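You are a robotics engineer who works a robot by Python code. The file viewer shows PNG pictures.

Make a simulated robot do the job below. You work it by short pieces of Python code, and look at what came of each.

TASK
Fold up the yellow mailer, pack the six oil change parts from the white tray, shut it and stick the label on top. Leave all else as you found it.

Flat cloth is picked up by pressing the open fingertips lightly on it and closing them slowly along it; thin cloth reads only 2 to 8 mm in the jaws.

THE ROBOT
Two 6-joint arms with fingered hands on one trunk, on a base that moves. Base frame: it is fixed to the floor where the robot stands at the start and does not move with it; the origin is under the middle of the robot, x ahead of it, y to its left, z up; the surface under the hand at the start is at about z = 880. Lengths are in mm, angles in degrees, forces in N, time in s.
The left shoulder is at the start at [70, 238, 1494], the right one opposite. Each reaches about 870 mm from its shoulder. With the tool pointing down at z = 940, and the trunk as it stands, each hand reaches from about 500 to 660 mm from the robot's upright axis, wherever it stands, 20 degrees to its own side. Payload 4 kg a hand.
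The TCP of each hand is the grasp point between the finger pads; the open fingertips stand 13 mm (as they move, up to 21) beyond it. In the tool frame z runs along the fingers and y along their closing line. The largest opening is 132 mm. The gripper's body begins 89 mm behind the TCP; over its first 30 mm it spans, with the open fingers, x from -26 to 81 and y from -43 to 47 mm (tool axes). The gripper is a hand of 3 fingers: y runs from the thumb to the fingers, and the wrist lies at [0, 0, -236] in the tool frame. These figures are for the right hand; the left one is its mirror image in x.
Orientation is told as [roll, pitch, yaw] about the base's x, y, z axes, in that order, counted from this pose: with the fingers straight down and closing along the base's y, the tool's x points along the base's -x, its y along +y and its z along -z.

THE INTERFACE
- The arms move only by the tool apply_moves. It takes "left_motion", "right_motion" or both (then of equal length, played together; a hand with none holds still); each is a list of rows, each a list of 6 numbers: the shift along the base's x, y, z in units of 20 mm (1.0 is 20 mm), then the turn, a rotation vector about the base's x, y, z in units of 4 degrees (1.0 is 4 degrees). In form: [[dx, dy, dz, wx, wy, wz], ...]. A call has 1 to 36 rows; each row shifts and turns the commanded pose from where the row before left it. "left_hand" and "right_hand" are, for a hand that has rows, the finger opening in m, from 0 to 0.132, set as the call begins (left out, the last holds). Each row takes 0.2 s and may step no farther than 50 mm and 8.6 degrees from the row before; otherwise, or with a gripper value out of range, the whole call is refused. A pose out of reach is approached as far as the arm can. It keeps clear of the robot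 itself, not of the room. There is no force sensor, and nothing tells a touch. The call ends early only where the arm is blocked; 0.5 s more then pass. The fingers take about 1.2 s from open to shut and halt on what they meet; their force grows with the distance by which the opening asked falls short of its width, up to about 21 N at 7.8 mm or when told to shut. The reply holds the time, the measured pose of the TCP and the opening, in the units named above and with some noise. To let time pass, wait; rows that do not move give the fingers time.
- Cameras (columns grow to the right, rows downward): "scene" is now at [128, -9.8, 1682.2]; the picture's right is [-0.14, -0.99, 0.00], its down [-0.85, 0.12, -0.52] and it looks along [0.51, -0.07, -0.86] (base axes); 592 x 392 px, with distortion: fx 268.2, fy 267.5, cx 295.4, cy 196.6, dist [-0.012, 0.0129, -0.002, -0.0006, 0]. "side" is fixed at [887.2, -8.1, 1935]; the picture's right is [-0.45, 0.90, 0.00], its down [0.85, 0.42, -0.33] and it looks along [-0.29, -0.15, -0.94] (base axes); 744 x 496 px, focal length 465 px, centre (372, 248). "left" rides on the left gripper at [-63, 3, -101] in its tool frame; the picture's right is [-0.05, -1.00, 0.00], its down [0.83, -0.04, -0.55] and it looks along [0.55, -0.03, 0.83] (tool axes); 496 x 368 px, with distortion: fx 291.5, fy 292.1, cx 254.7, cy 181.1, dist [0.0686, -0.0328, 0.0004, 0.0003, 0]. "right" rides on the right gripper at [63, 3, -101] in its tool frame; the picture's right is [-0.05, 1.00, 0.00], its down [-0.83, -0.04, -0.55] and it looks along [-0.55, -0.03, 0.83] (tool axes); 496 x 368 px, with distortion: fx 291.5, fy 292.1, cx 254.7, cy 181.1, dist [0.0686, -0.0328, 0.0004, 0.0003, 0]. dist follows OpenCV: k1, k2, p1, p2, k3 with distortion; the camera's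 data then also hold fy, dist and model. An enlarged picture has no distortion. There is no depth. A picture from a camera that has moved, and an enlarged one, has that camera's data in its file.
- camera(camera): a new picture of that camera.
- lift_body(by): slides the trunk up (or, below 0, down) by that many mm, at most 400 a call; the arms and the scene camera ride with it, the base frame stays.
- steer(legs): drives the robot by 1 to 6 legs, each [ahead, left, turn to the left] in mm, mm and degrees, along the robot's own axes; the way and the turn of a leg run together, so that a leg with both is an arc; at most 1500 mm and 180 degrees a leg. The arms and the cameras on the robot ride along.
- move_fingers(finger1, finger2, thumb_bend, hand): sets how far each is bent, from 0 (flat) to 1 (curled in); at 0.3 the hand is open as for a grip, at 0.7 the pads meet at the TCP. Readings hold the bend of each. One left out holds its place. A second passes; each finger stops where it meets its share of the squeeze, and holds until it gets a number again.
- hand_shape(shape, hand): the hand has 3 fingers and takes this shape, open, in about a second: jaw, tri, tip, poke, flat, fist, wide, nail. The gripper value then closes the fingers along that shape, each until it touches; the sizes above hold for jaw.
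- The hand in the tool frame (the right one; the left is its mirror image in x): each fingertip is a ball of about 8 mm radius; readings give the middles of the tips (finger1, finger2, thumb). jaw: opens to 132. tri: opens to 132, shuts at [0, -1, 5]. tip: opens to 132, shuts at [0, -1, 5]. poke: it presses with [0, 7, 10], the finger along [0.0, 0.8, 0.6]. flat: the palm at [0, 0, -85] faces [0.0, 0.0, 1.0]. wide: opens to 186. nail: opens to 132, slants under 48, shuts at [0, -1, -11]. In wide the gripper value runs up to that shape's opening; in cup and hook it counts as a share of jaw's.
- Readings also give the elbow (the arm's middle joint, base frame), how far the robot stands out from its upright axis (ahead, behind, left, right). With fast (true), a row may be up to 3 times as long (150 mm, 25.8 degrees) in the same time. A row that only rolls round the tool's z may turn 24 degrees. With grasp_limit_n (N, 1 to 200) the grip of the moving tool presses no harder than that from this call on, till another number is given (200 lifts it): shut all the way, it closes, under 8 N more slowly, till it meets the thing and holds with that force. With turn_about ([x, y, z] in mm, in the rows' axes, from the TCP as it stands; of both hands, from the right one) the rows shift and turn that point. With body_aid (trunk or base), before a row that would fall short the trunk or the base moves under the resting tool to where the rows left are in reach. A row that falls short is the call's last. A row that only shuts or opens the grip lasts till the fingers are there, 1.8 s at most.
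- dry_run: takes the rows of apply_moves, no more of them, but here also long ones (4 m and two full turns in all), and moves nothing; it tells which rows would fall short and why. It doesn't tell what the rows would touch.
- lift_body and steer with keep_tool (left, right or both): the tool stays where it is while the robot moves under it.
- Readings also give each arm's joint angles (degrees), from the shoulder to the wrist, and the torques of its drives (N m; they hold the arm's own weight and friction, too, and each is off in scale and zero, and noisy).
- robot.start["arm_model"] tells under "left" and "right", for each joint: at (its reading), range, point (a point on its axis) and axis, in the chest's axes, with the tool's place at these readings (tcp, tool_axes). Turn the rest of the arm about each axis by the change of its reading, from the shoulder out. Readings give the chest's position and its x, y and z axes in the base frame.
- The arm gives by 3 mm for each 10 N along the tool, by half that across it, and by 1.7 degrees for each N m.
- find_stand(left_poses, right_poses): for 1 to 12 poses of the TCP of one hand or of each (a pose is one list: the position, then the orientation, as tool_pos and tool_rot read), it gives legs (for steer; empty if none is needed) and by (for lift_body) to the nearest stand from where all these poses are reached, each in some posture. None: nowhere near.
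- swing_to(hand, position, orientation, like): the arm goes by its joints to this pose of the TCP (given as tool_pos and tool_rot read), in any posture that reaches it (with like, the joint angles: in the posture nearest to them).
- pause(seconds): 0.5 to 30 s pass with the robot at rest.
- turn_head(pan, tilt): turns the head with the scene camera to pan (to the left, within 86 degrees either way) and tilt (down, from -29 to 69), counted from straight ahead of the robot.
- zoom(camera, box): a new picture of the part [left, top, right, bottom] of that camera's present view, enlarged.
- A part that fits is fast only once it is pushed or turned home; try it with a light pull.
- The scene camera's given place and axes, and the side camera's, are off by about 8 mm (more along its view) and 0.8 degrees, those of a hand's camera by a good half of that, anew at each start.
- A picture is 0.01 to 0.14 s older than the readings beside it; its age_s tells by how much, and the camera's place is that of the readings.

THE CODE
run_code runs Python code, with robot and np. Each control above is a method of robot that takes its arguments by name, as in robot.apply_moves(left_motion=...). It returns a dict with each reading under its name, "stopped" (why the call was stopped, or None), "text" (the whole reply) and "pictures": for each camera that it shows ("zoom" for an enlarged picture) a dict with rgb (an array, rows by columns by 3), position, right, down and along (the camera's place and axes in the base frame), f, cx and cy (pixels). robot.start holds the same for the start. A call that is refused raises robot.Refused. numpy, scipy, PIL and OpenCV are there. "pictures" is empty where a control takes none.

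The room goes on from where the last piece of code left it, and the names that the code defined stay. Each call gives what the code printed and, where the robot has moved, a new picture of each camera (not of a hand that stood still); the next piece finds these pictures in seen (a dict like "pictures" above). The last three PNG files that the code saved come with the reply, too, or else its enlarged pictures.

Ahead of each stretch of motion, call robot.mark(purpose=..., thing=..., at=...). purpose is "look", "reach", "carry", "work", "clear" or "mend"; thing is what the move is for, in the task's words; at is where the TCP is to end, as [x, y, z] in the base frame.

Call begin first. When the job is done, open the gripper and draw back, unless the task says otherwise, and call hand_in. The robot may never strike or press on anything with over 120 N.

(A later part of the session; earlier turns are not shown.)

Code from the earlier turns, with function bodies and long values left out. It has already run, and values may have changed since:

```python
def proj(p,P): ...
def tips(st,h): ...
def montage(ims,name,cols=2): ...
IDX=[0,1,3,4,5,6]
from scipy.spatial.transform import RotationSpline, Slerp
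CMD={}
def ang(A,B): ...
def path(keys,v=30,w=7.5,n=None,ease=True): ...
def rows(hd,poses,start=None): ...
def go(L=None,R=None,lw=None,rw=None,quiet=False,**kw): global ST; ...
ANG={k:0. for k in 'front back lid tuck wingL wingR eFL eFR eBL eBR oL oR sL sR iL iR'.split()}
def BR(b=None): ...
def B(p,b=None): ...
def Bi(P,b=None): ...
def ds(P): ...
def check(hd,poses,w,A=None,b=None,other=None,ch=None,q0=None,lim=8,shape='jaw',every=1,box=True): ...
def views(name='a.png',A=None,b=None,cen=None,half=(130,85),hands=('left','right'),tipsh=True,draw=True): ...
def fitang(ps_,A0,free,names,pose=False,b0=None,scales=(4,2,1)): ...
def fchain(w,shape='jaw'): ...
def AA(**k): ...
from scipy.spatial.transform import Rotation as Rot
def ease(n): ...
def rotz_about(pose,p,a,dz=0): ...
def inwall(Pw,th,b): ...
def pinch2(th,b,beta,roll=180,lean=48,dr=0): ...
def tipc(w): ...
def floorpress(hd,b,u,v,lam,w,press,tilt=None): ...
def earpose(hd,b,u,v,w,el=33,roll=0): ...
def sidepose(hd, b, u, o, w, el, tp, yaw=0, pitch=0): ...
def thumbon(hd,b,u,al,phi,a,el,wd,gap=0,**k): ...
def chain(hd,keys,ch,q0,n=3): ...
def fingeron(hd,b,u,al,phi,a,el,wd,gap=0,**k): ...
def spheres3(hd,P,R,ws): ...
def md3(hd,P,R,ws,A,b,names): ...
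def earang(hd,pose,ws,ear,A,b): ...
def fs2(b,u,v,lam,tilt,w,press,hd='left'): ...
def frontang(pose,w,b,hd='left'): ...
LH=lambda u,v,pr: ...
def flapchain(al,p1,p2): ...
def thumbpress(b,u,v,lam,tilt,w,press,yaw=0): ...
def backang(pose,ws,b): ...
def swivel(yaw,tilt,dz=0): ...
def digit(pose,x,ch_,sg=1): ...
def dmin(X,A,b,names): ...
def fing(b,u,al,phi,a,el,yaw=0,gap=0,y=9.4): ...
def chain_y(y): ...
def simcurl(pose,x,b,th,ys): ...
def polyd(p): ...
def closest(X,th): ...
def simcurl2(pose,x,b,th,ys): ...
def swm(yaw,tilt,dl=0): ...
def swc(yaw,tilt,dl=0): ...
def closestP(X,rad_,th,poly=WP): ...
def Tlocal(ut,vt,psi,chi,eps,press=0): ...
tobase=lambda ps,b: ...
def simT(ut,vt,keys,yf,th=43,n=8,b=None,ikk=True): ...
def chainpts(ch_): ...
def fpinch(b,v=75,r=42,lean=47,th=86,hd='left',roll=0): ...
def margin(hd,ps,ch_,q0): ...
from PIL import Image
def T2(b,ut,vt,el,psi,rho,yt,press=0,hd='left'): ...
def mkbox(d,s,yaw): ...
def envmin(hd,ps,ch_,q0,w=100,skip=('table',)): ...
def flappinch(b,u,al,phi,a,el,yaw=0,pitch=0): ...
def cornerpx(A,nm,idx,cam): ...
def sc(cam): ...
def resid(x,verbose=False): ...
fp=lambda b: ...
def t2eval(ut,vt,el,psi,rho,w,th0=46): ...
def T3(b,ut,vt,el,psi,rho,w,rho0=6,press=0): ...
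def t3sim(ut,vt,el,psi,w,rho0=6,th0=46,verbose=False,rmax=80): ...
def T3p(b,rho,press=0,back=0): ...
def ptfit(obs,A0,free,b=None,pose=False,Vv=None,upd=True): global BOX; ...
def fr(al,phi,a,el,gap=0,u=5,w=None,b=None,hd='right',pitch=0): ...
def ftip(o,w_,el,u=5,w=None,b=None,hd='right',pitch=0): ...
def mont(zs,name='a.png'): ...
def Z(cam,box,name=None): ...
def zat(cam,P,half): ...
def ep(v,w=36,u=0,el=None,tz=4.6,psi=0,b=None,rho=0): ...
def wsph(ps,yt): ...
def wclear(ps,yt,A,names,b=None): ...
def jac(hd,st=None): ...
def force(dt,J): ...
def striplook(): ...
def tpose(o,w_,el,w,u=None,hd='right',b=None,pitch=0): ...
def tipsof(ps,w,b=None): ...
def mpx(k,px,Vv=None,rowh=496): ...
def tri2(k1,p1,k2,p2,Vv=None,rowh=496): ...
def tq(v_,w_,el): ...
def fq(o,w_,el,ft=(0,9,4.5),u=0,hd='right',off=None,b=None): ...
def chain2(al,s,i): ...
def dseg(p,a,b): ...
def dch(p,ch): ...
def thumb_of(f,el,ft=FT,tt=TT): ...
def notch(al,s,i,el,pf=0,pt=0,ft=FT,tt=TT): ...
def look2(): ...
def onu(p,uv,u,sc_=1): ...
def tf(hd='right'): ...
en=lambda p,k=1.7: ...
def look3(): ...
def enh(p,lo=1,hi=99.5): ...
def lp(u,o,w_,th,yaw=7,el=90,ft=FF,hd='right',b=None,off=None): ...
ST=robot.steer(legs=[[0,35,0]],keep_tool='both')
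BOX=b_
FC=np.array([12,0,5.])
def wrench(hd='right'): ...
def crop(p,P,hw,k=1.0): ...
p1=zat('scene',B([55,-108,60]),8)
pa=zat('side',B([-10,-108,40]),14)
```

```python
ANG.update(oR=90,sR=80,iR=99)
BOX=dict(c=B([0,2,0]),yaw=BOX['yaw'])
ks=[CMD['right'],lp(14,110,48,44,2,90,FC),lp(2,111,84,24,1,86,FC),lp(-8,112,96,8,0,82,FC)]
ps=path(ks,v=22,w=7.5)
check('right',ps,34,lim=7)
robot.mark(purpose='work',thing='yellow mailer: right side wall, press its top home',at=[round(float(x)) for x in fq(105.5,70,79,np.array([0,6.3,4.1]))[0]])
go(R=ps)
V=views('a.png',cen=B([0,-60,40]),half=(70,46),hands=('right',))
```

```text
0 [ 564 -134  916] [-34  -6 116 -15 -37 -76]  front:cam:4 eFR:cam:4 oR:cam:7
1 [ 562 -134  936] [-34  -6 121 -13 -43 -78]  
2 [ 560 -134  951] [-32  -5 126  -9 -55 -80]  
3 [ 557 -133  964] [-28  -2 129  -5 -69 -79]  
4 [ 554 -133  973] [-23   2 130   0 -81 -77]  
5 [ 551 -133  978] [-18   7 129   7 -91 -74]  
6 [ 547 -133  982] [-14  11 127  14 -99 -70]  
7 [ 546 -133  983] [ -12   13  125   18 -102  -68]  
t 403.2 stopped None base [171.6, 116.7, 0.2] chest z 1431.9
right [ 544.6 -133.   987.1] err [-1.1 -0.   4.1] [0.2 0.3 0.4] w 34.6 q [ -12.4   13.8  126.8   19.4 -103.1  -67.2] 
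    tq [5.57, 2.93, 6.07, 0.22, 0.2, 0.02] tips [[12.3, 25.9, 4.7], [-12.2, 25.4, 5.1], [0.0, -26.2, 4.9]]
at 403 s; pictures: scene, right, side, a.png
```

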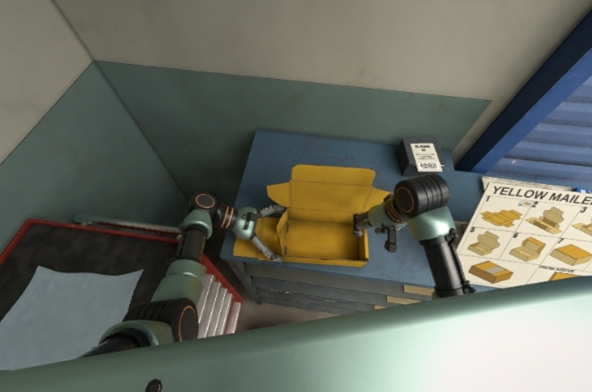

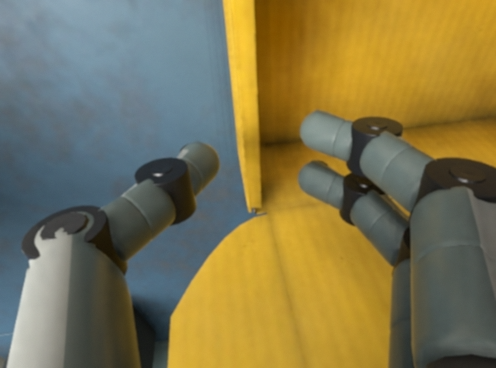

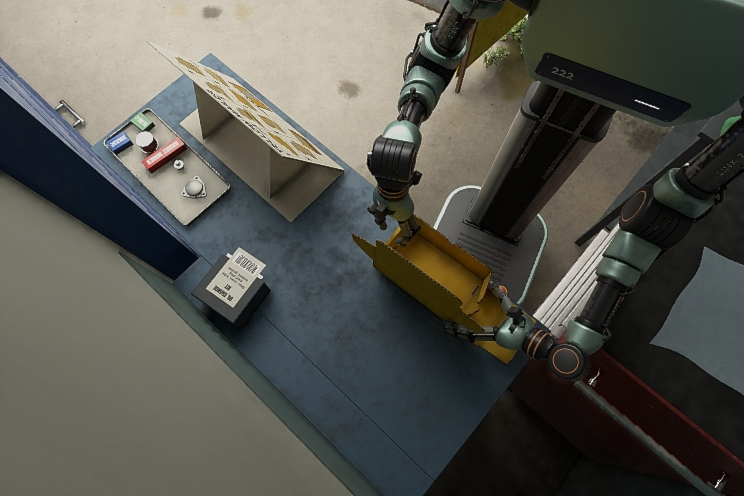

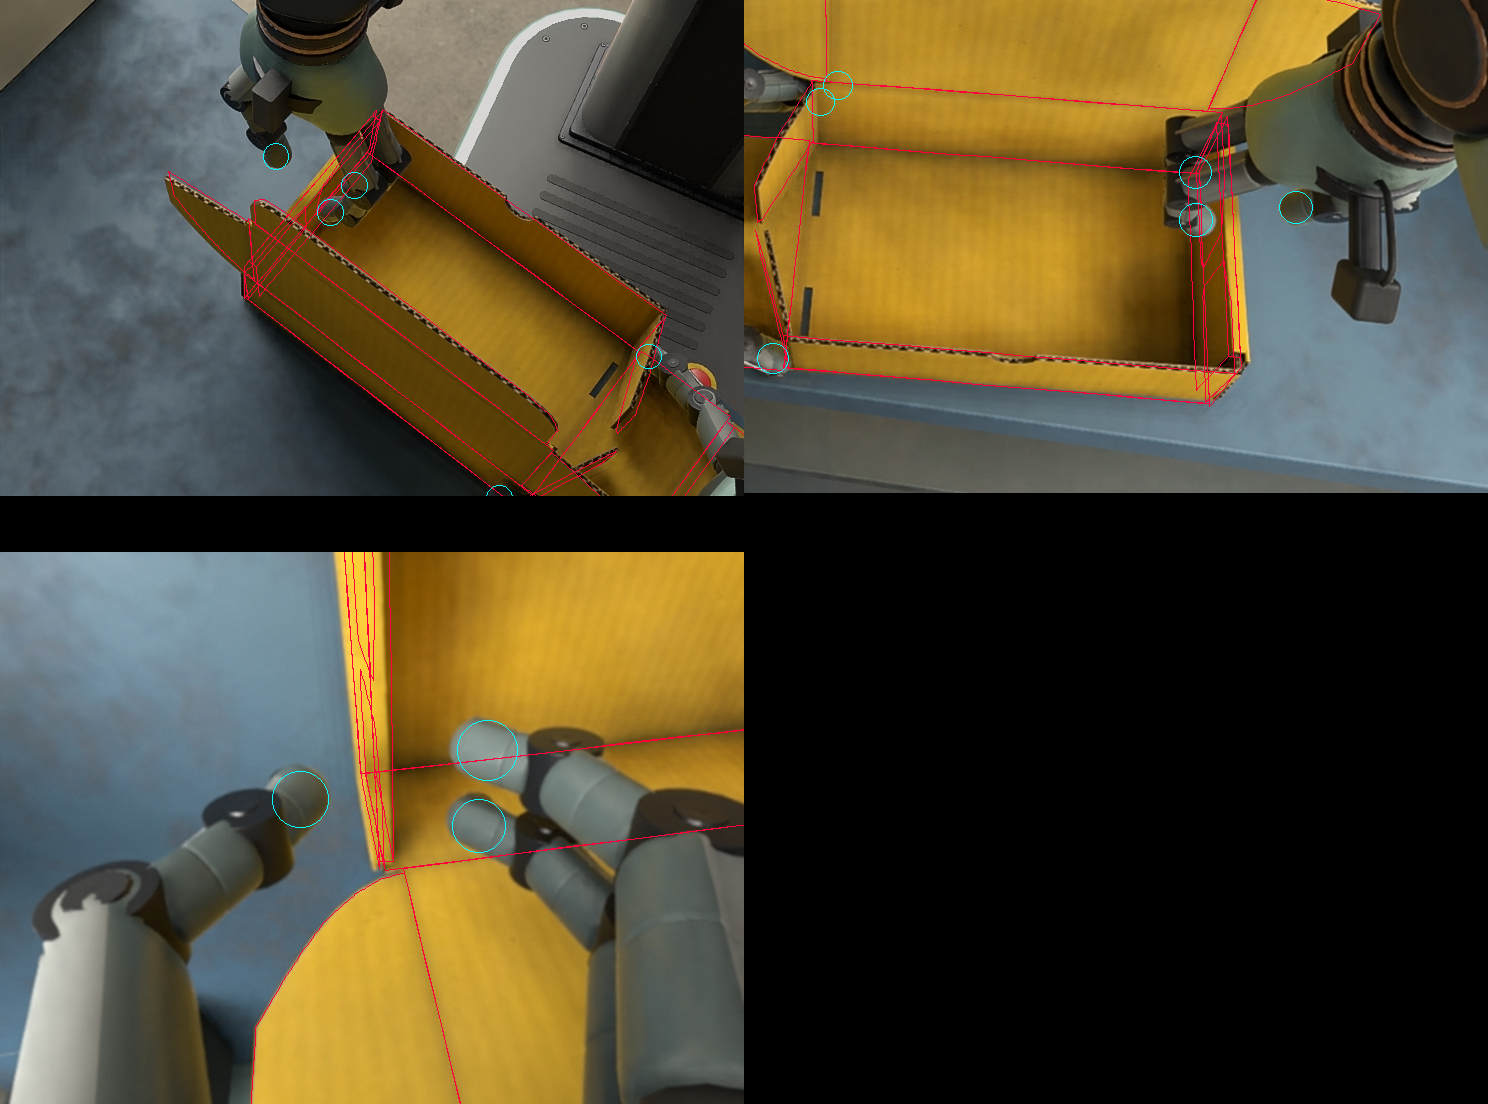

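```python
p0=zat('scene',B([55,-108,60]),8)
FS=np.array([0,6.8,4.5])
free=np.array([ST['right_joint torques'][i] for i in IDX])
ks=[fq(106,92,81,FS),fq(107.5,86,81,FS),fq(108,81,81,FS),fq(108,76,81,FS),fq(108,70,81,FS),fq(108,64,81,FS)]
go(R=ks,rw=0)
print(Bi(tips(ST,'right')),tf())
p1=zat('scene',B([55,-108,60]),8);p=zat('right',B([64,-108,69]),25)
montage([crop(p0,B([64,-108,70]),40),crop(p1,B([64,-108,70]),40),en(p,1)],'a.png')
```

```text
t 404.9 stopped None base [171.6, 116.7, 0.2] chest z 1432.1
right [ 540.  -135.2  949.9] err [-2.  -0.3  2.1] [0.4 0.2 0.2] w 6.0 q [  -9.4   14.5  117.    24.  -103.6  -67.8] 
    tq [4.83, 3.33, 5.61, -0.25, -0.1, -0.08] tips [[12.5, 13.1, 4.2], [-12.1, 13.1, 4.9], [0.2, -10.0, 4.5]]
[[ -11.5 -102.6   65.1]
 [  13.1 -102.3   64.3]
 [   0.9 -125.3   61. ]] [0.7 1.4 0.9]
at 405 s; pictures: scene, right, side, a.png
```

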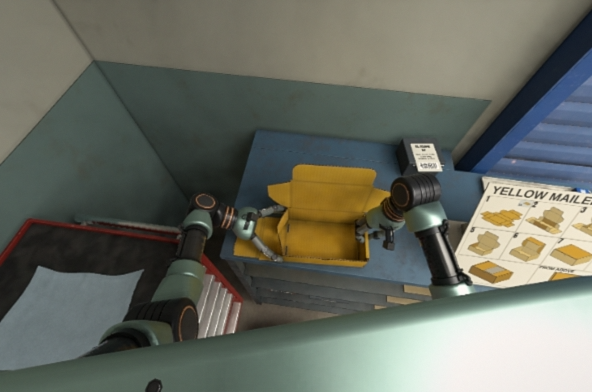

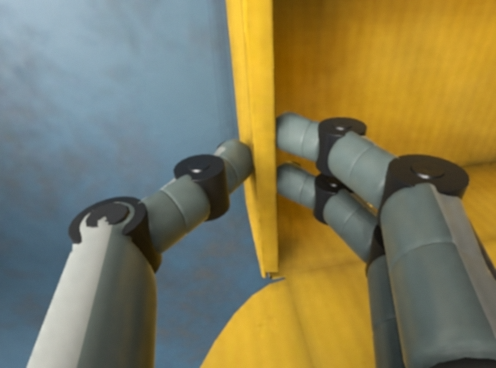

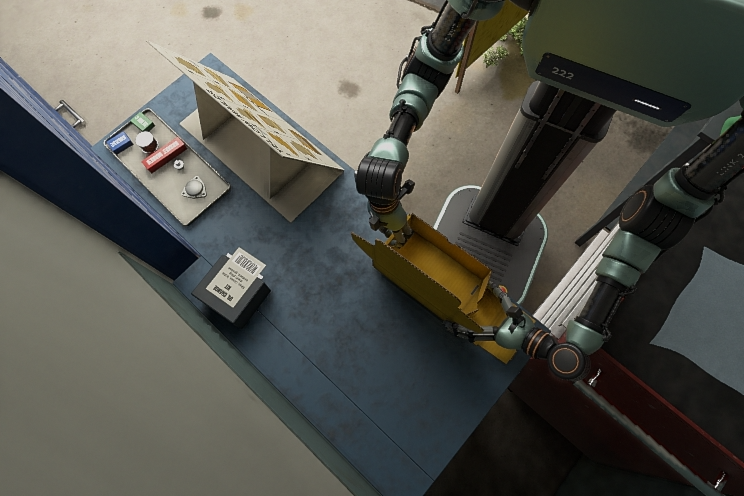

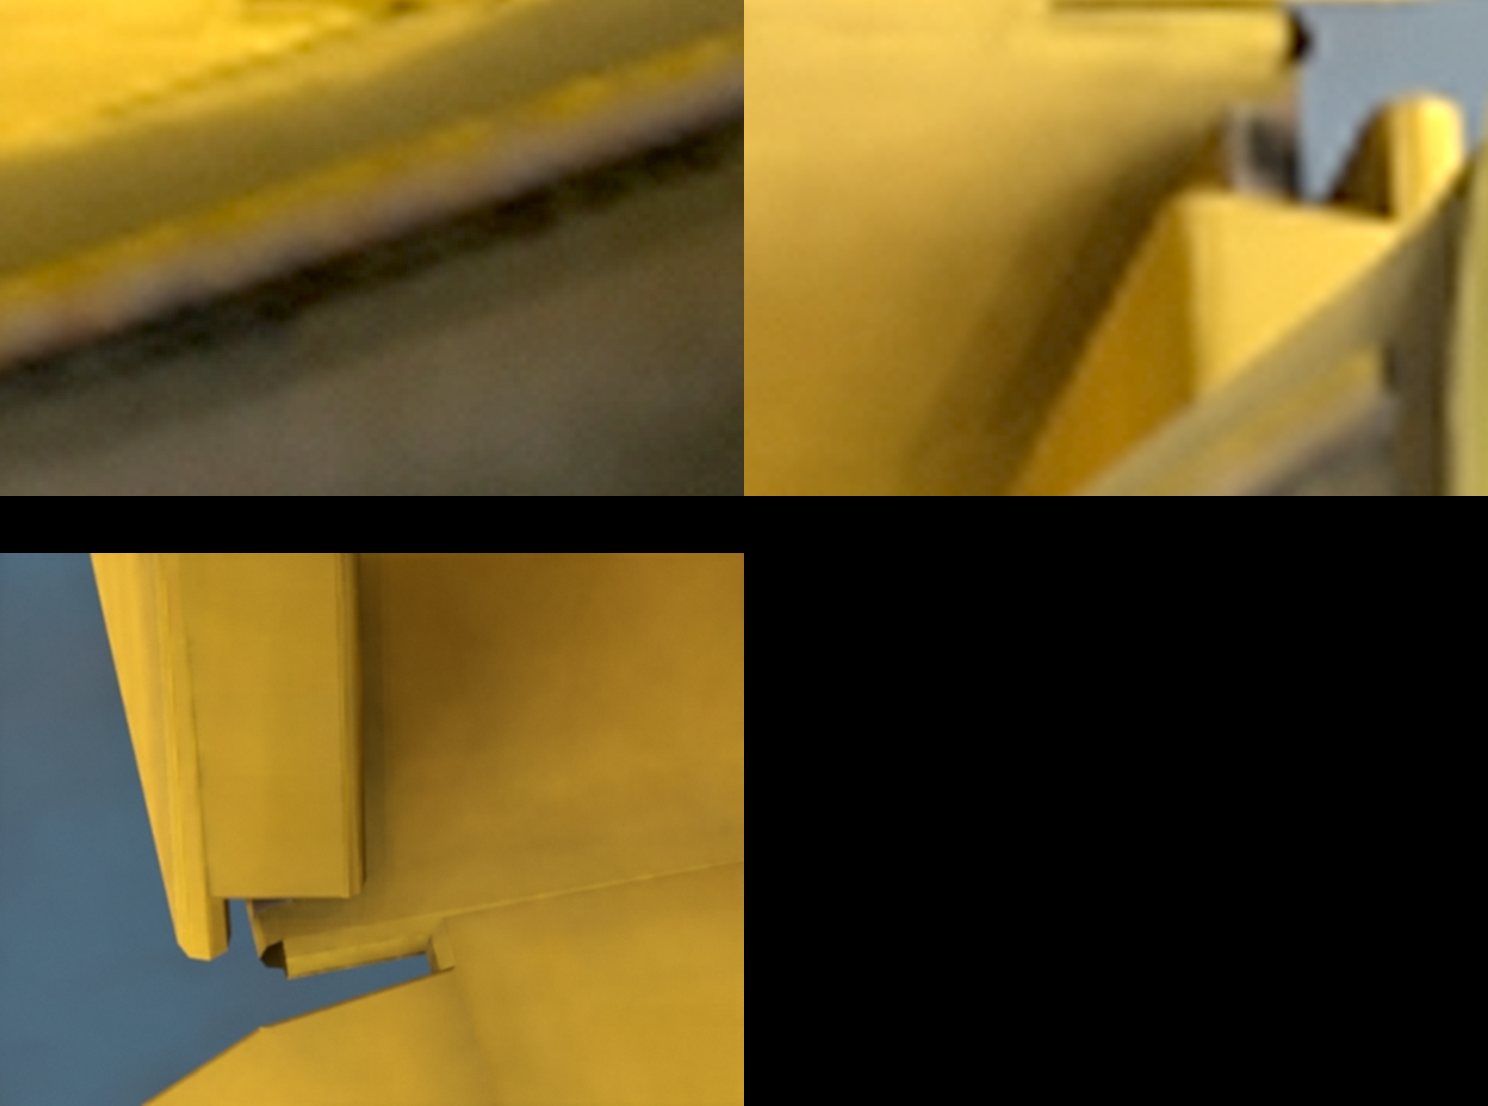

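```python
V=views('a.png',draw=False,tipsh=False)
A_,b_=fitang([V['side'],V['scene']],dict(ANG),['back'],['lid','tuck','wingR','wingL','iL','oL','front'],pose=True,b0=dict(c=B([0,-3,0]),yaw=BOX['yaw']),scales=(3,2,1))
print(Bi(b_['c']),b_['yaw'],ds(b_['c']))
BOX=b_;ANG.update(back=A_['back'])
print(Bi(tips(ST,'right')),Bi(tips(ST,'left')))
for w_ in (0,20,40,60,80): print(w_,np.round(fchain(w_),0).tolist())
V=views('a.png')
```

```text
{'back': 85.3} [562.9 -24.4 -12.8] inliers 0.52
[-1.4 -3.   0. ] -12.798272680488783 [ 81.  293.4 882.8]
[[ -10.3  -99.6   65.1]
 [  14.3  -99.4   64.3]
 [   2.  -122.3   61. ]] [[ 83.4  99.4  46.5]
 [ 80.4 110.2  22.6]
 [-61.3 120.6   9. ]]
0 [[30.0, -88.0], [46.0, -44.0], [24.0, -14.0], [8.0, 4.0]]
20 [[30.0, -88.0], [49.0, -45.0], [32.0, -15.0], [18.0, 4.0]]
40 [[30.0, -88.0], [51.0, -46.0], [40.0, -15.0], [28.0, 5.0]]
60 [[30.0, -88.0], [53.0, -46.0], [47.0, -15.0], [38.0, 5.0]]
80 [[30.0, -88.0], [55.0, -46.0], [53.0, -14.0], [48.0, 5.0]]
at 405 s; pictures: a.png
```

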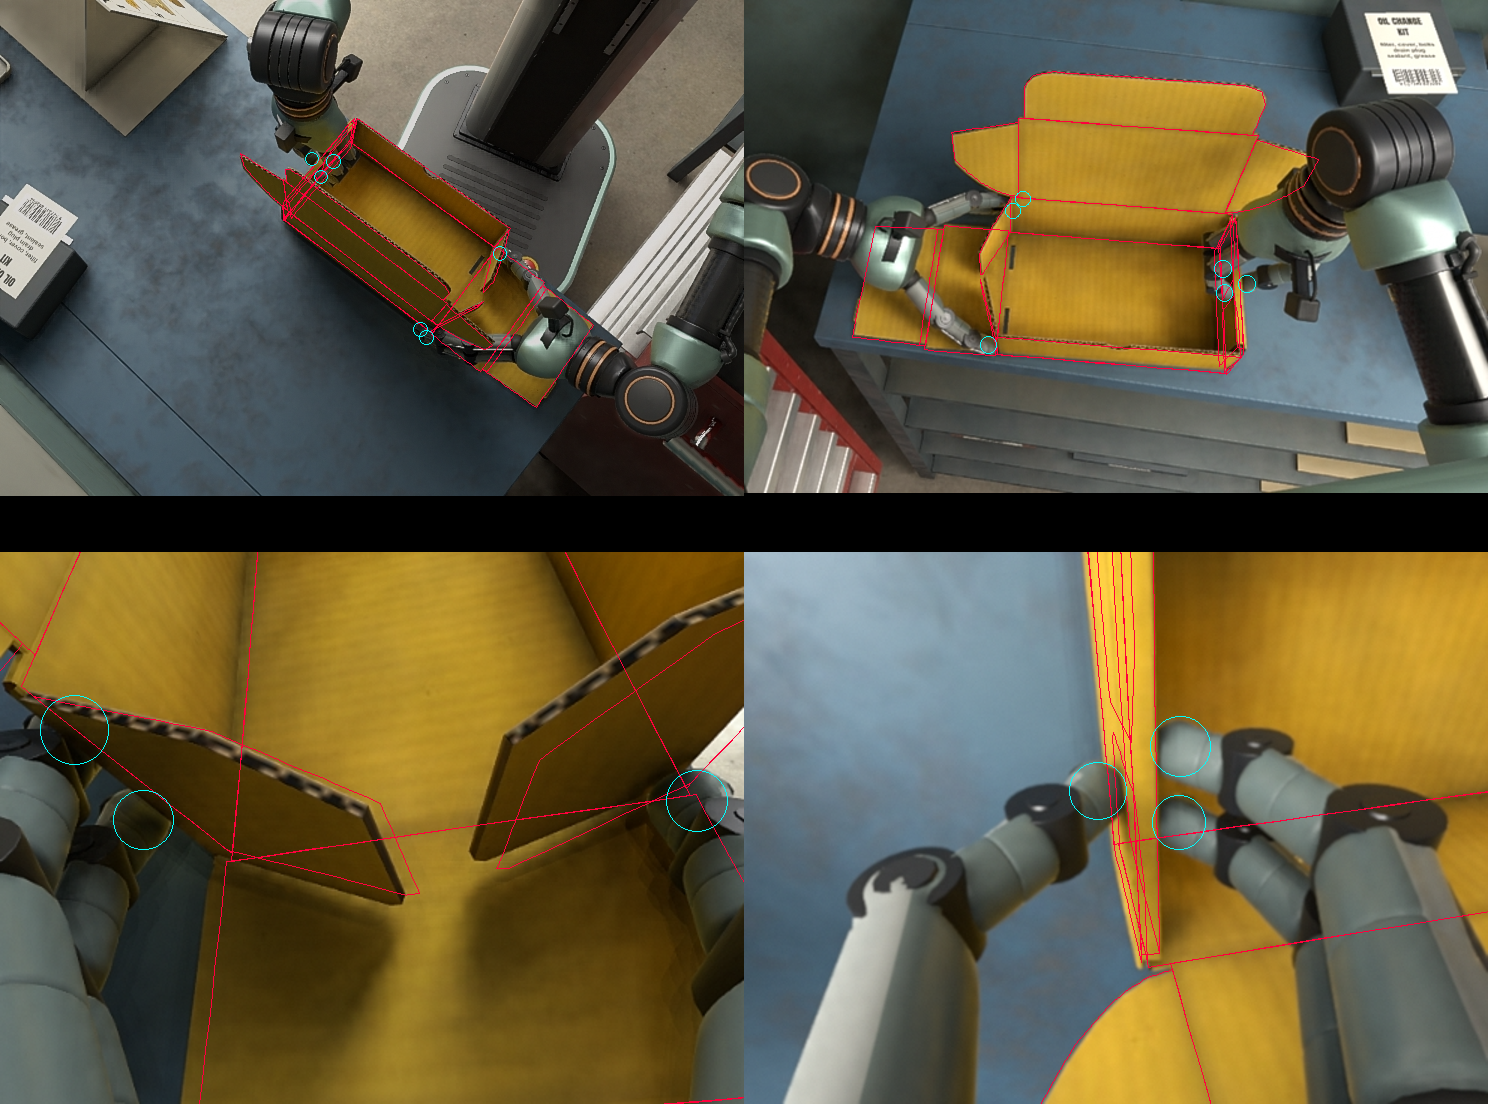

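```python
ANG.update(eFL=74,eBL=64,front=87)
Z3=np.zeros(3)
def lq(u,o,w_,el,tp,th=0,yaw=0,b=None): return sidepose('left',b or BOX,u,o,w_,el,tp,yaw=yaw,pitch=-th)
T40=np.array([0,-28.5,4.5]);F40=np.array([0,28.5,4.5])
qL=np.array(ST['left_joint angles']);qR=np.array(ST['right_joint angles'])
for el,yaw,u in((38,0,5),(45,0,5),(38,-10,10),(45,-10,10),(38,10,10)):
    print(el,yaw);check('left',[lq(u,285,8,el,T40,yaw=yaw),lq(u,244,7,el,T40,yaw=yaw)],40,lim=5,box=False)
# R hook: thumb on the floor
for el,wd in((55,50),(52,50),(50,46)):
    y_,z_=tipc(wd);k=sidepose('right',BOX,0,-52,8,el,(0,-y_,z_));print(el,wd,Bi(k[0]+k[1]@[0,y_,z_]));check('right',[k],wd,A=AA(eFL=100,eBL=100),lim=12)
```

```text
38 0
0 [628 239 916] [  17    8   63   57  -97 -107]  table:thtip:3 chest:cam:-8
1 [619 199 915] [  15    3   67   53  -96 -105]  table:thtip:2 chest:cam:19
45 0
0 [627 236 914] [  15    6   71   49  -98 -103]  table:thtip:3 chest:cam:1
1 [618 196 913] [  13    1   73   45  -97 -102]  table:thtip:2
38 -10
0 [630 238 916] [  25    6   52   52 -103 -117]  table:thtip:3 chest:cam:0
1 [621 198 915] [  22    2   57   49 -102 -114]  table:thtip:2 chest:cam:13
45 -10
0 [629 236 914] [  22    4   62   45 -103 -113]  table:thtip:3 chest:cam:5
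1 [620 196 913] [  19   -1   65   41 -102 -110]  table:thtip:2
38 10
0 [635 237 916] [ 12   9  70  60 -90 -99]  table:thtip:3 chest:cam:-5
1 [626 197 915] [ 10   4  74  56 -90 -97]  table:thtip:2
55 50 [ -0.  106.9  46.4]
0 [580  51 914] [ -7  -8 101  26 -87 -78]  table:thtip:3 base:thtip:-0 eBL:f2:-5 eFL:f1:-5
52 50 [ -0.  104.8  49.2]
0 [580  49 915] [ -7  -6 101  31 -85 -78]  table:thtip:3 base:thtip:-0 eBL:f2:-6 eFL:f1tip:-6
50 46 [  0.  100.3  48.5]
0 [579  47 915] [ -8  -4 100  35 -84 -79]  table:thtip:3 base:thtip:-0 eBL:f2tip:-9 eFL:f1tip:-9
at 405 s; pictures: none, as the robot has not moved
```

```python
P0,R0_=CMD['left']
dv=lambda *x: BR()@np.array(x,float)
kpre=lq(28,283,12,42,T40)
sl=Slerp([0,1],Rot.from_matrix([R0_,kpre[1]]))
print(ang(R0_,kpre[1]),Bi(P0),Bi(kpre[0]))
ks=[CMD['left'],(P0+dv(2,12,11),R0_),(P0+dv(3,50,22),sl(.04).as_matrix()),(P0+dv(6,90,42),sl(.16).as_matrix())]
ps=path(ks,v=24,w=7.5)
check('left',ps,140,lim=5)
ks2=[ks[-1],(B([22,225,72]),sl(.6).as_matrix()),(B([28,262,52]),sl(.92).as_matrix()),kpre]
ps2=path(ks2,v=24,w=7.5)
check('left',ps2,np.maximum(140-22*np.arange(len(ps2)),40),lim=6)
```

```text
78.25904275106025 [ 10.1 117.1  21.3] [ 28.  267.3  36.2]
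0 [602  94 912] [ 16  -6  57  56 -91 -32]  back:f1:1 eBL:f1:1 oL:thtip:2
1 [607 111 920] [ 16  -4  58  58 -93 -32]  
2 [611 130 924] [ 17  -2  59  59 -95 -34]  
3 [616 148 932] [ 18   0  60  60 -96 -36]  
4 [622 166 941] [ 18   2  61  61 -98 -39]  
5 [624 174 946] [ 19   2  62  61 -99 -41]  
0 [625 174 949] [  19    2   62   61 -100  -43]  
1 [626 176 952] [  19    2   64   59 -101  -49]  
2 [629 180 954] [  19    2   65   58 -101  -56]  
3 [631 184 955] [  19    2   66   56 -102  -62]  
4 [634 189 955] [  20    2   67   55 -102  -69]  
5 [637 196 954] [  20    3   67   54 -102  -76]  
6 [642 208 949] [  20    4   66   53 -101  -84]  
7 [646 219 941] [  21    5   65   53 -100  -92]  
8 [649 227 929] [  21    5   64   52  -98 -101]  
9 [649 230 919] [  21    5   62   51  -97 -106]  chest:cam:11
at 405 s; pictures: none, as the robot has not moved
```

```python
robot.mark(purpose='clear',thing='yellow mailer: let go of the back wall',at=[round(float(x)) for x in ps[-1][0]])
go(L=ps,lw=136,grasp_limit_n=200)
V=views('a.png')
A_,b_=fitang([V['side'],V['scene']],dict(ANG),['back'],['lid','tuck','wingR','wingL','iL','oL','front'],pose=True,b0=BOX,scales=(3,2,1))
print(Bi(b_['c']),b_['yaw'])
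```

```text
t 406.5 stopped None base [171.6, 116.7, 0.2] chest z 1432.1
left [626.  175.1 947.1] err [1.5 1.1 1. ] [ 0.7  0.8 -0.2] w 134.8 q [  18.6    2.3   63.1   60.7 -100.3  -39. ] 
    tq [10.48, 0.32, 5.68, 0.81, -0.2, 0.02] tips [[-11.2, 76.4, 3.5], [11.9, 75.8, 4.8], [0.7, -77.0, 3.1]]
{'back': 85.1} [562.4 -24.6 -13. ] inliers 0.45
[-0.4 -0.4  0. ] -13.028718545856306
at 407 s; pictures: scene, left, side, a.png
```

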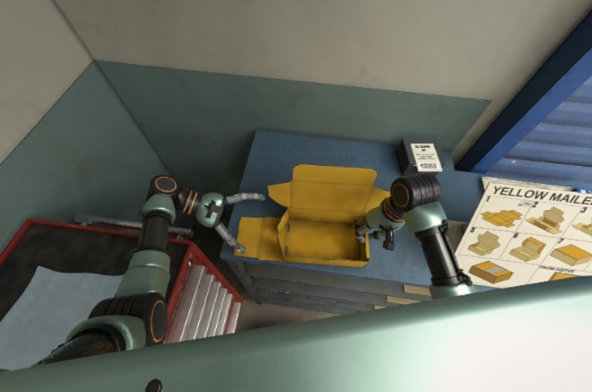

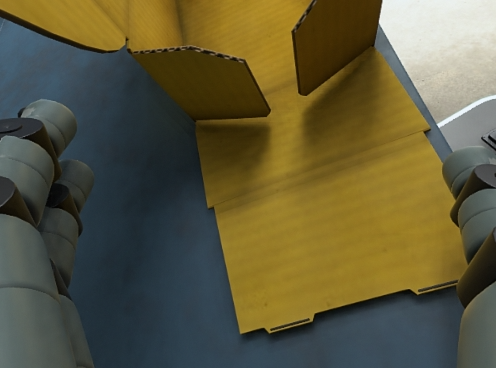

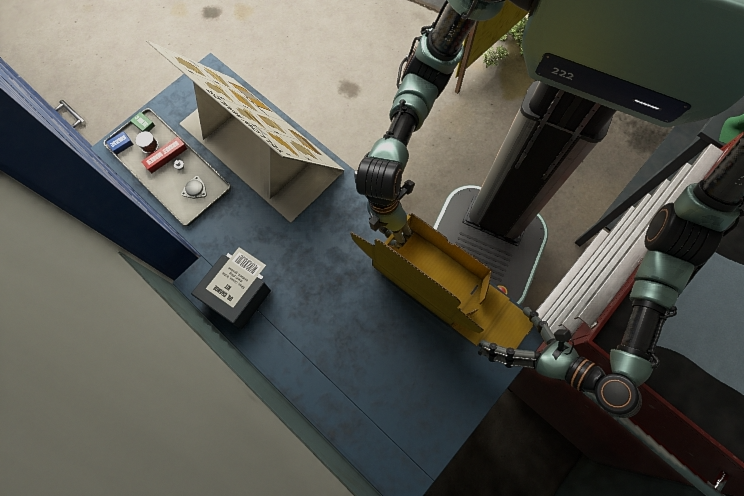

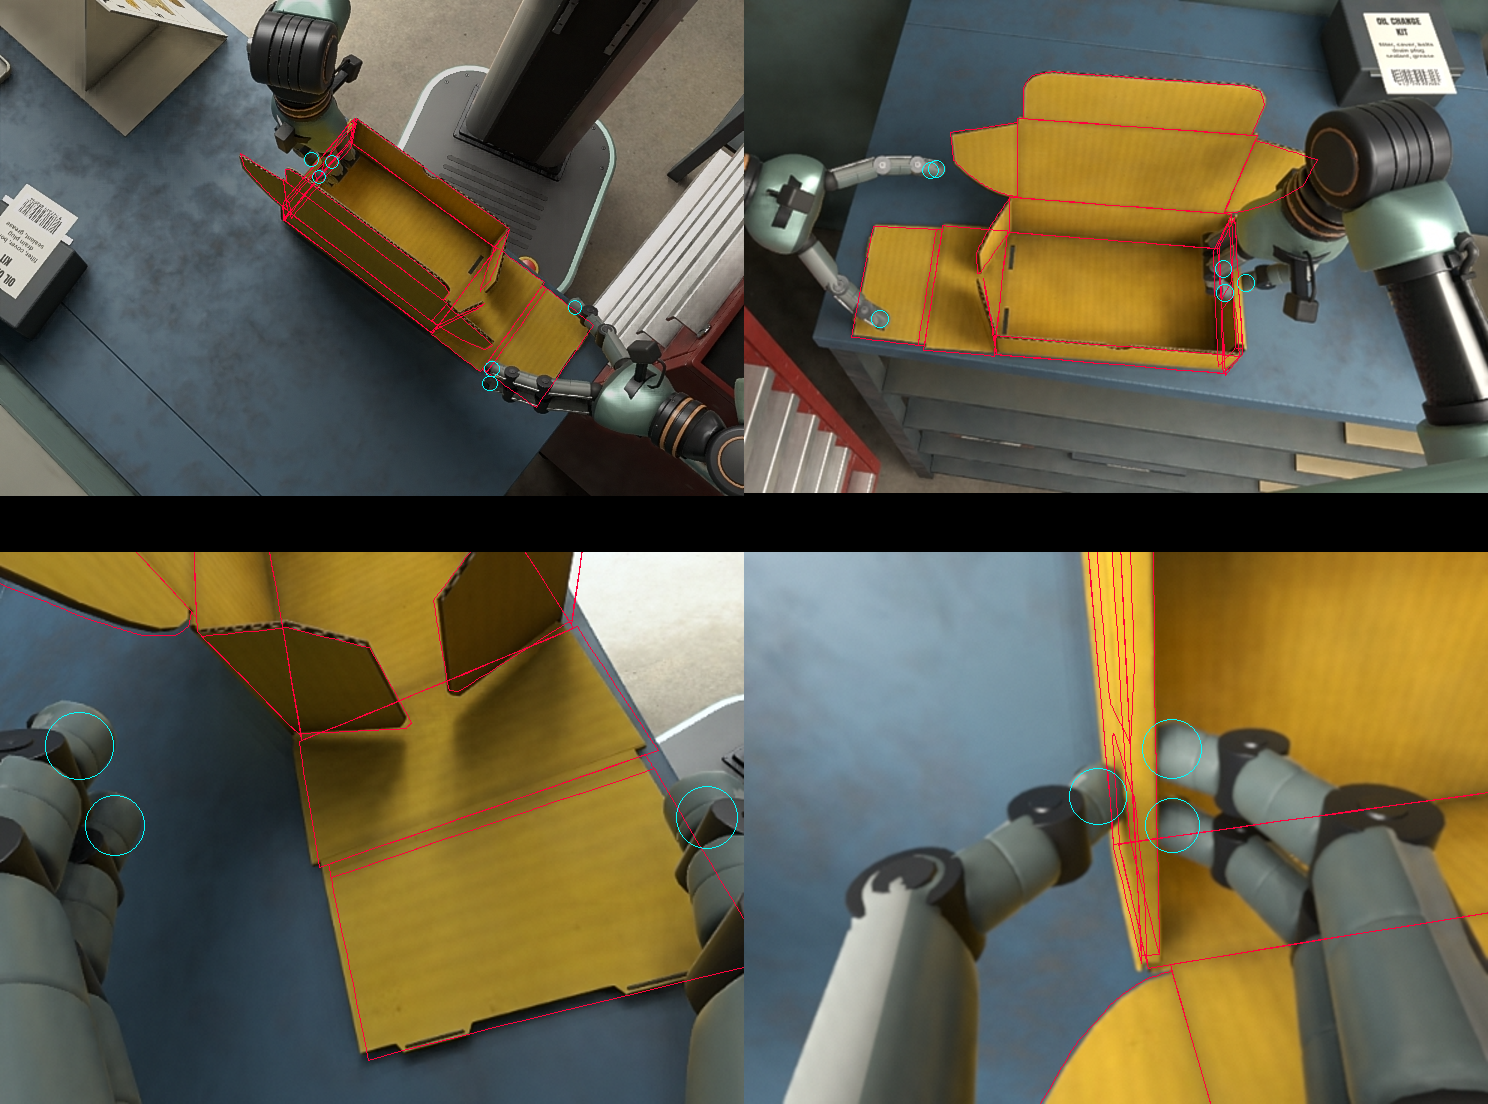

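```python
BOX=b_
def rotabout(pose,C_,axis,deg):
    Rr=Rot.from_rotvec(np.array(axis,float)*deg,degrees=True).as_matrix();return (C_+Rr@(pose[0]-C_),Rr@pose[1])
piv=B([0,-115,-3]);ux=BR()[:,0]
R_up=CMD['right'];R_dn=(R_up[0]+[0,0,-7],R_up[1])
kpre=lq(28,283,12,42,T40)
ks2=[CMD['left'],(B([22,228,72]),sl(.6).as_matrix()),(B([28,264,52]),sl(.92).as_matrix()),kpre]
ps2=path(ks2,v=24,w=7.5);n=len(ps2)
pr=[(R_up[0]+[0,0,-7*t],R_up[1]) for t in(.33,.67,1)]+[rotabout(R_dn,piv,ux,g) for g in np.linspace(0,4.8,n-2)[1:]]
print(n,len(pr))
free=np.array([ST['right_joint torques'][i] for i in IDX])
robot.mark(purpose='reach',thing='yellow mailer: left side flap',at=[round(float(x)) for x in kpre[0]])
go(L=ps2,R=pr,lw=40)
print(Bi(tips(ST,'right')),tf(),Bi(tips(ST,'left')))
V=views('a.png')
```

```text
10 10
t 409.1 stopped None base [171.6, 116.7, 0.2] chest z 1430.9
left [648.4 230.8 918.7] err [-1.6  1.4 -0.3] [0.7 0.  0.4] w 38.9 q [  19.8    5.4   64.3   50.6  -97.3 -104.5] 
    tq [10.25, 1.15, 6.55, 0.61, -0.05, 0.09] tips [[-12.6, 27.4, 5.3], [11.6, 28.7, 4.9], [0.1, -29.1, 3.7]]
right [ 540.1 -138.5  947.5] err [-0.7  1.4  6.7] [ 0.2 -0.2  0.2] w 8.1 q [-11.3  20.8 116.3  33.9 -97.4 -65.5] 
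    tq [1.76, 4.6, 2.0, -0.25, -0.33, -0.06] tips [[12.2, 11.8, 4.6], [-12.4, 12.0, 4.3], [-0.1, -9.2, 2.6]]
[[  -8.4 -103.5   63. ]
 [  16.2 -103.2   63.5]
 [   4.1 -124.3   60. ]] [-0.1  2.5 11.5] [[ 13.8 245.7  52.5]
 [ 38.  245.3  53.6]
 [ 26.1 285.3  12. ]]
at 409 s; pictures: scene, right, left, side, a.png
```

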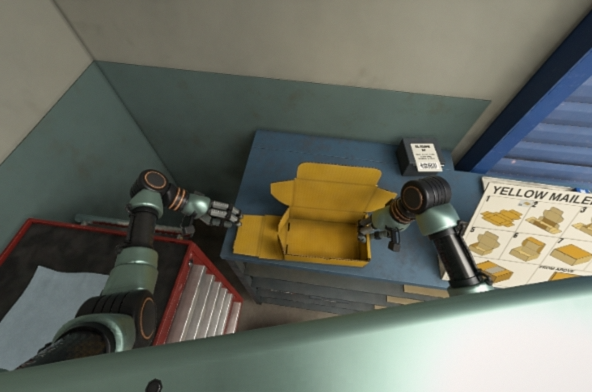

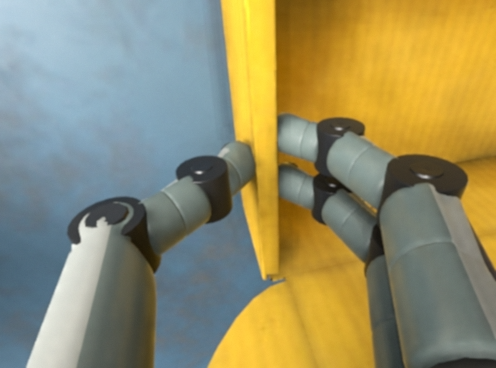

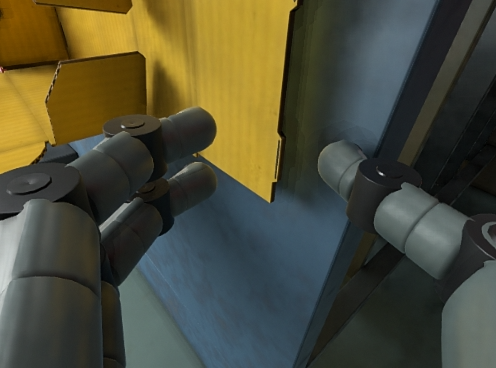

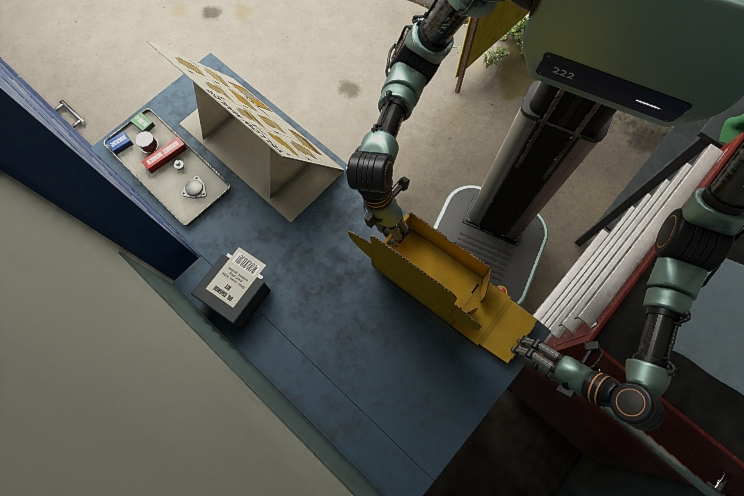

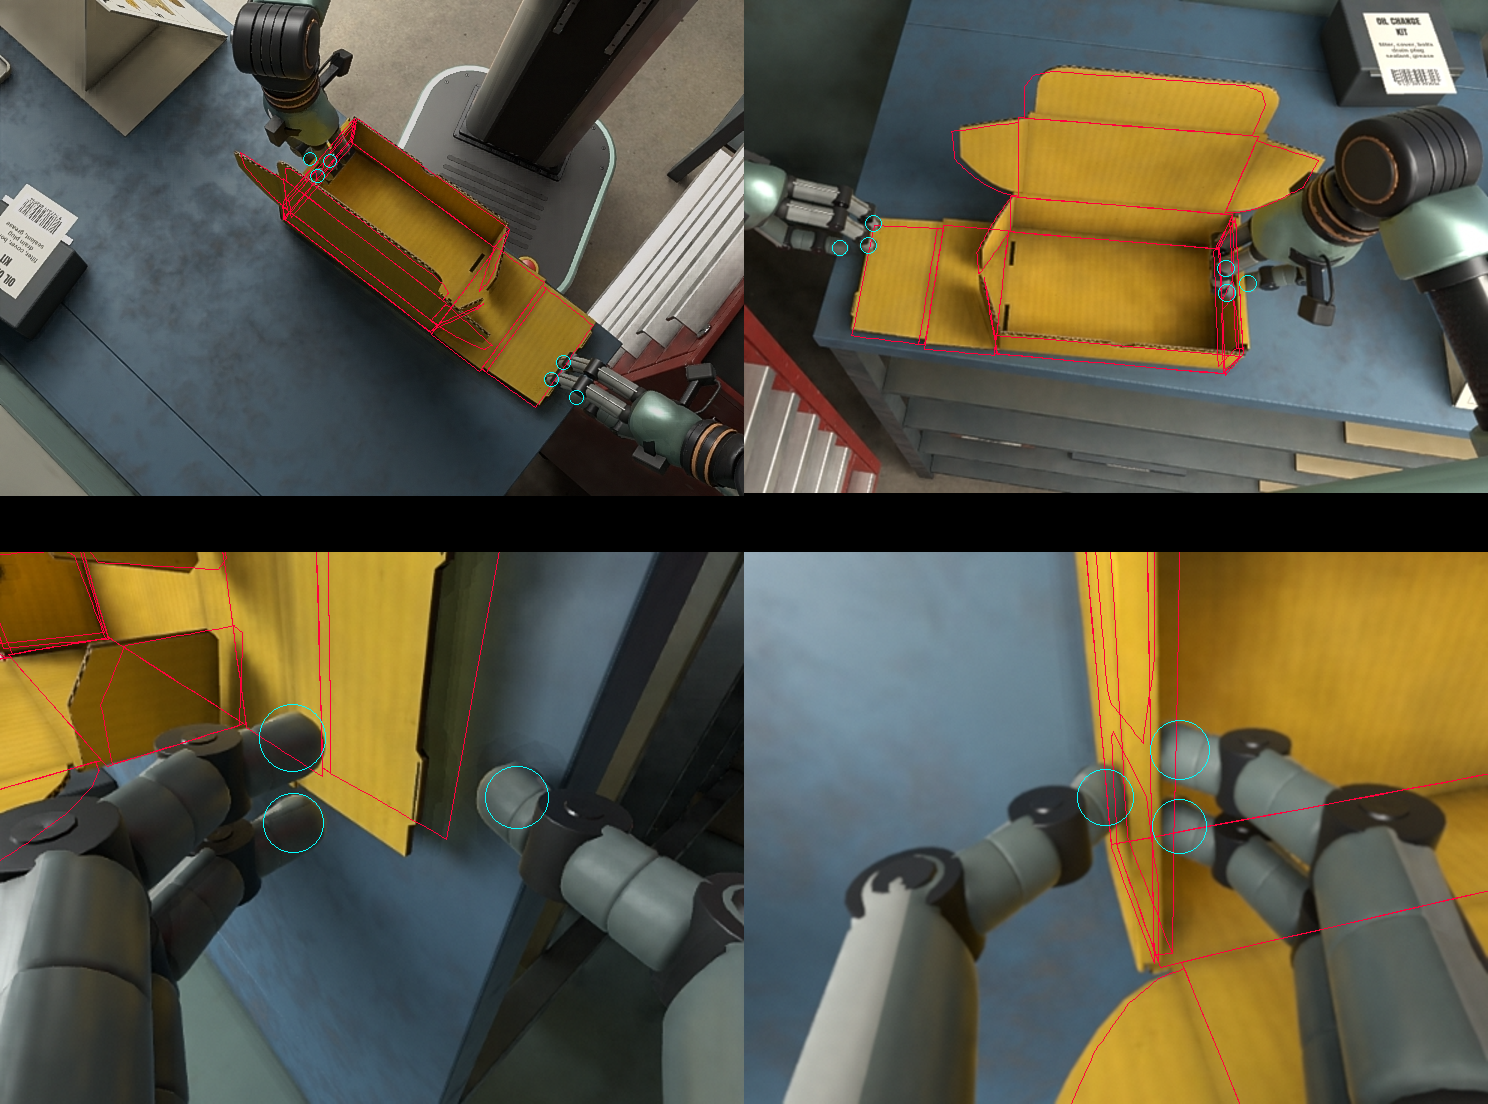

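```python
p=V['left'];print(onu(p,(406,304),61.5,1.5),onu(p,(420,272),47,1.5))
print(p['position'],Bi(p['position']))
```

```text
[ 61.5 255.   17.3] [ 47.  258.5  16.4]
[608.1 304.  988.1] [-29.6 330.4 105.3]
at 409 s; pictures: none, as the robot has not moved
```

```python
pl=[lq(28,283,10,42,T40),lq(28,281,8,42,T40),lq(28,276,7.5,42,T40),lq(28,266,7.5,42,T40),lq(28,253,7.5,42,T40),lq(28,243,7.5,42,T40),lq(28,239,7.5,42,T40)]
pr=[rotabout(R_dn,piv,ux,g) for g in(5.8,6.8,7.2,7.2,7.2,7.2,7.2)]
robot.mark(purpose='reach',thing='yellow mailer: left side flap, thumb under it',at=[round(float(x)) for x in pl[-1][0]])
go(L=pl,R=pr)
print(Bi(tips(ST,'right')),tf(),Bi(tips(ST,'left')))
```

```text
t 410.9 stopped None base [171.6, 116.7, 0.2] chest z 1431.1
left [639.6 187.7 914.6] err [-0.4  1.1  0.1] [0.7 0.1 0.5] w 39.6 q [  17.4    0.2   67.3   46.2  -96.  -102.5] 
    tq [10.21, -0.54, 5.92, 0.58, -0.12, 0.03] tips [[-12.1, 28.4, 5.3], [11.6, 28.7, 4.9], [0.1, -29.1, 3.7]]
right [ 539.4 -141.1  946.6] err [-0.9  1.3  5.9] [ 0.2 -0.2  0.5] w 8.2 q [-12.   23.7 115.7  38.7 -94.6 -65. ] 
    tq [1.17, 5.01, 2.53, -0.15, -0.13, -0.04] tips [[12.2, 11.8, 4.6], [-12.4, 12.0, 4.3], [-0.1, -9.2, 2.6]]
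[[  -8.5 -106.2   62.7]
 [  16.1 -105.8   63.1]
 [   4.  -126.7   58.7]] [1.5 3.4 9.5] [[ 15.5 201.   49.1]
 [ 39.2 201.3  49.5]
 [ 27.1 241.3   7.9]]
at 411 s; pictures: scene, left, side
```

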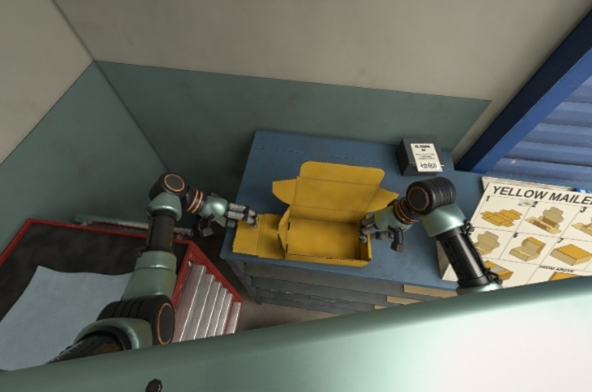

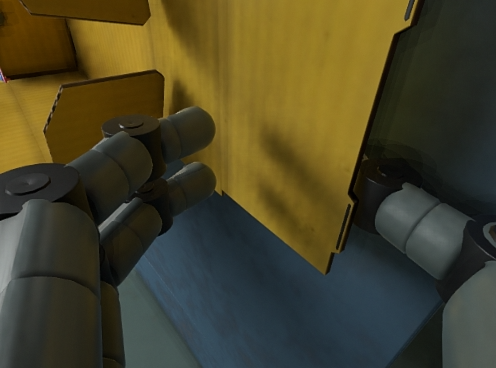

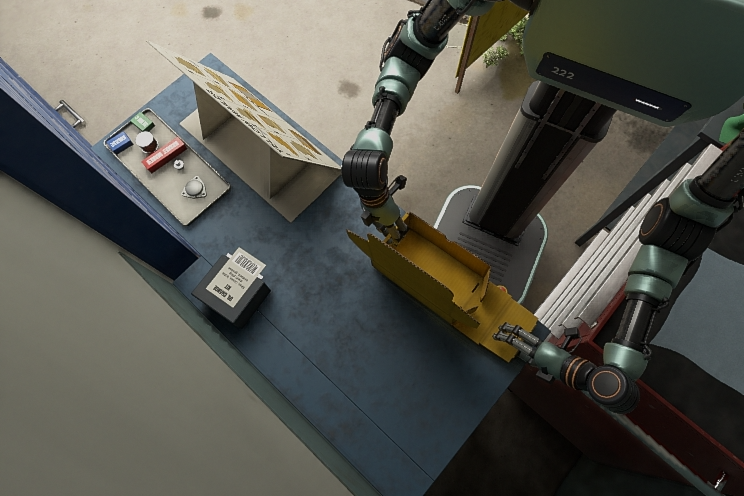

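```python
WH=30;yh,zh=tipc(WH);FH=np.array([0,yh,zh]);TH_=np.array([0,-yh,zh])
def hk(o,w_,el,u=2.5,tp=None): return fq(-o,w_,el,FH if tp is None else tp,u=u,off=np.array([1.5,0,-3]))
bt=dict(c=BOX['c']+[0,0,11],yaw=BOX['yaw'])
k_rel=rotabout((R_up[0]+[0,0,-2],R_up[1]),piv,ux,4.2)
ks=[k_rel,fq(112,100,74,Z3,u=0),hk(10,135,56),hk(125,112,38),hk(152,88,35.5),hk(152,62,35.5)]
ps=path(ks,v=36,w=7.5);print(len(ps))
check('right',ps,WH,b=bt,lim=9,other=(*CMD['left'],40))
for k in ks: print(Bi(k[0]+k[1]@FH),Bi(k[0]+k[1]@TH_))
print(robot.dry_run(right_motion=rows('right',[k_rel]+ps))['text'])
```

```text
10
0 [ 540 -138  967] [ -10   22  118   36 -100  -63]  sR:f1tip:7 iR:f1tip:7
1 [ 542 -126  988] [-10  26 120  44 -98 -60]  oR:thtip:7 sR:thtip:7
2 [550 -91 999] [ -9  22 121  46 -97 -60]  
3 [ 561  -50 1005] [ -8  15 119  46 -97 -62]  
4 [ 569  -14 1004] [ -7   9 117  45 -95 -64]  
5 [577  22 997] [ -7   4 113  45 -92 -68]  
6 [585  56 986] [ -7  -1 109  45 -88 -73]  
7 [592  87 972] [ -7  -5 103  46 -84 -78]  
8 [597 106 944] [ -6  -7  96  47 -80 -83]  eBL:thtip:7 eFL:thtip:4
9 [597 106 925] [ -5  -7  92  48 -77 -85]  base:th:1 front:cam:6 eBL:f2:0 eFL:thtip:3 oL:th:1
[  4.9 -93.1  64.2] [   5.  -138.8   53.5]
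[  3.  -88.2 100. ] [   3.  -133.4   87. ]
[  4.  10. 132.] [  4.  -29.  105.7]
[  4. 125. 109.] [ 4.  96.1 72. ]
[  4. 152.  85.] [  4.  124.7  46.7]
[  4. 152.  59.] [  4.  124.7  20.7]
every row is in reach
right fingertips at the last pose, as now bent (base frame): [[586.0, 119.0, 935.0], [610.0, 114.0, 935.0], [595.0, 103.0, 919.0]]
at 411 s; pictures: scene, side
```

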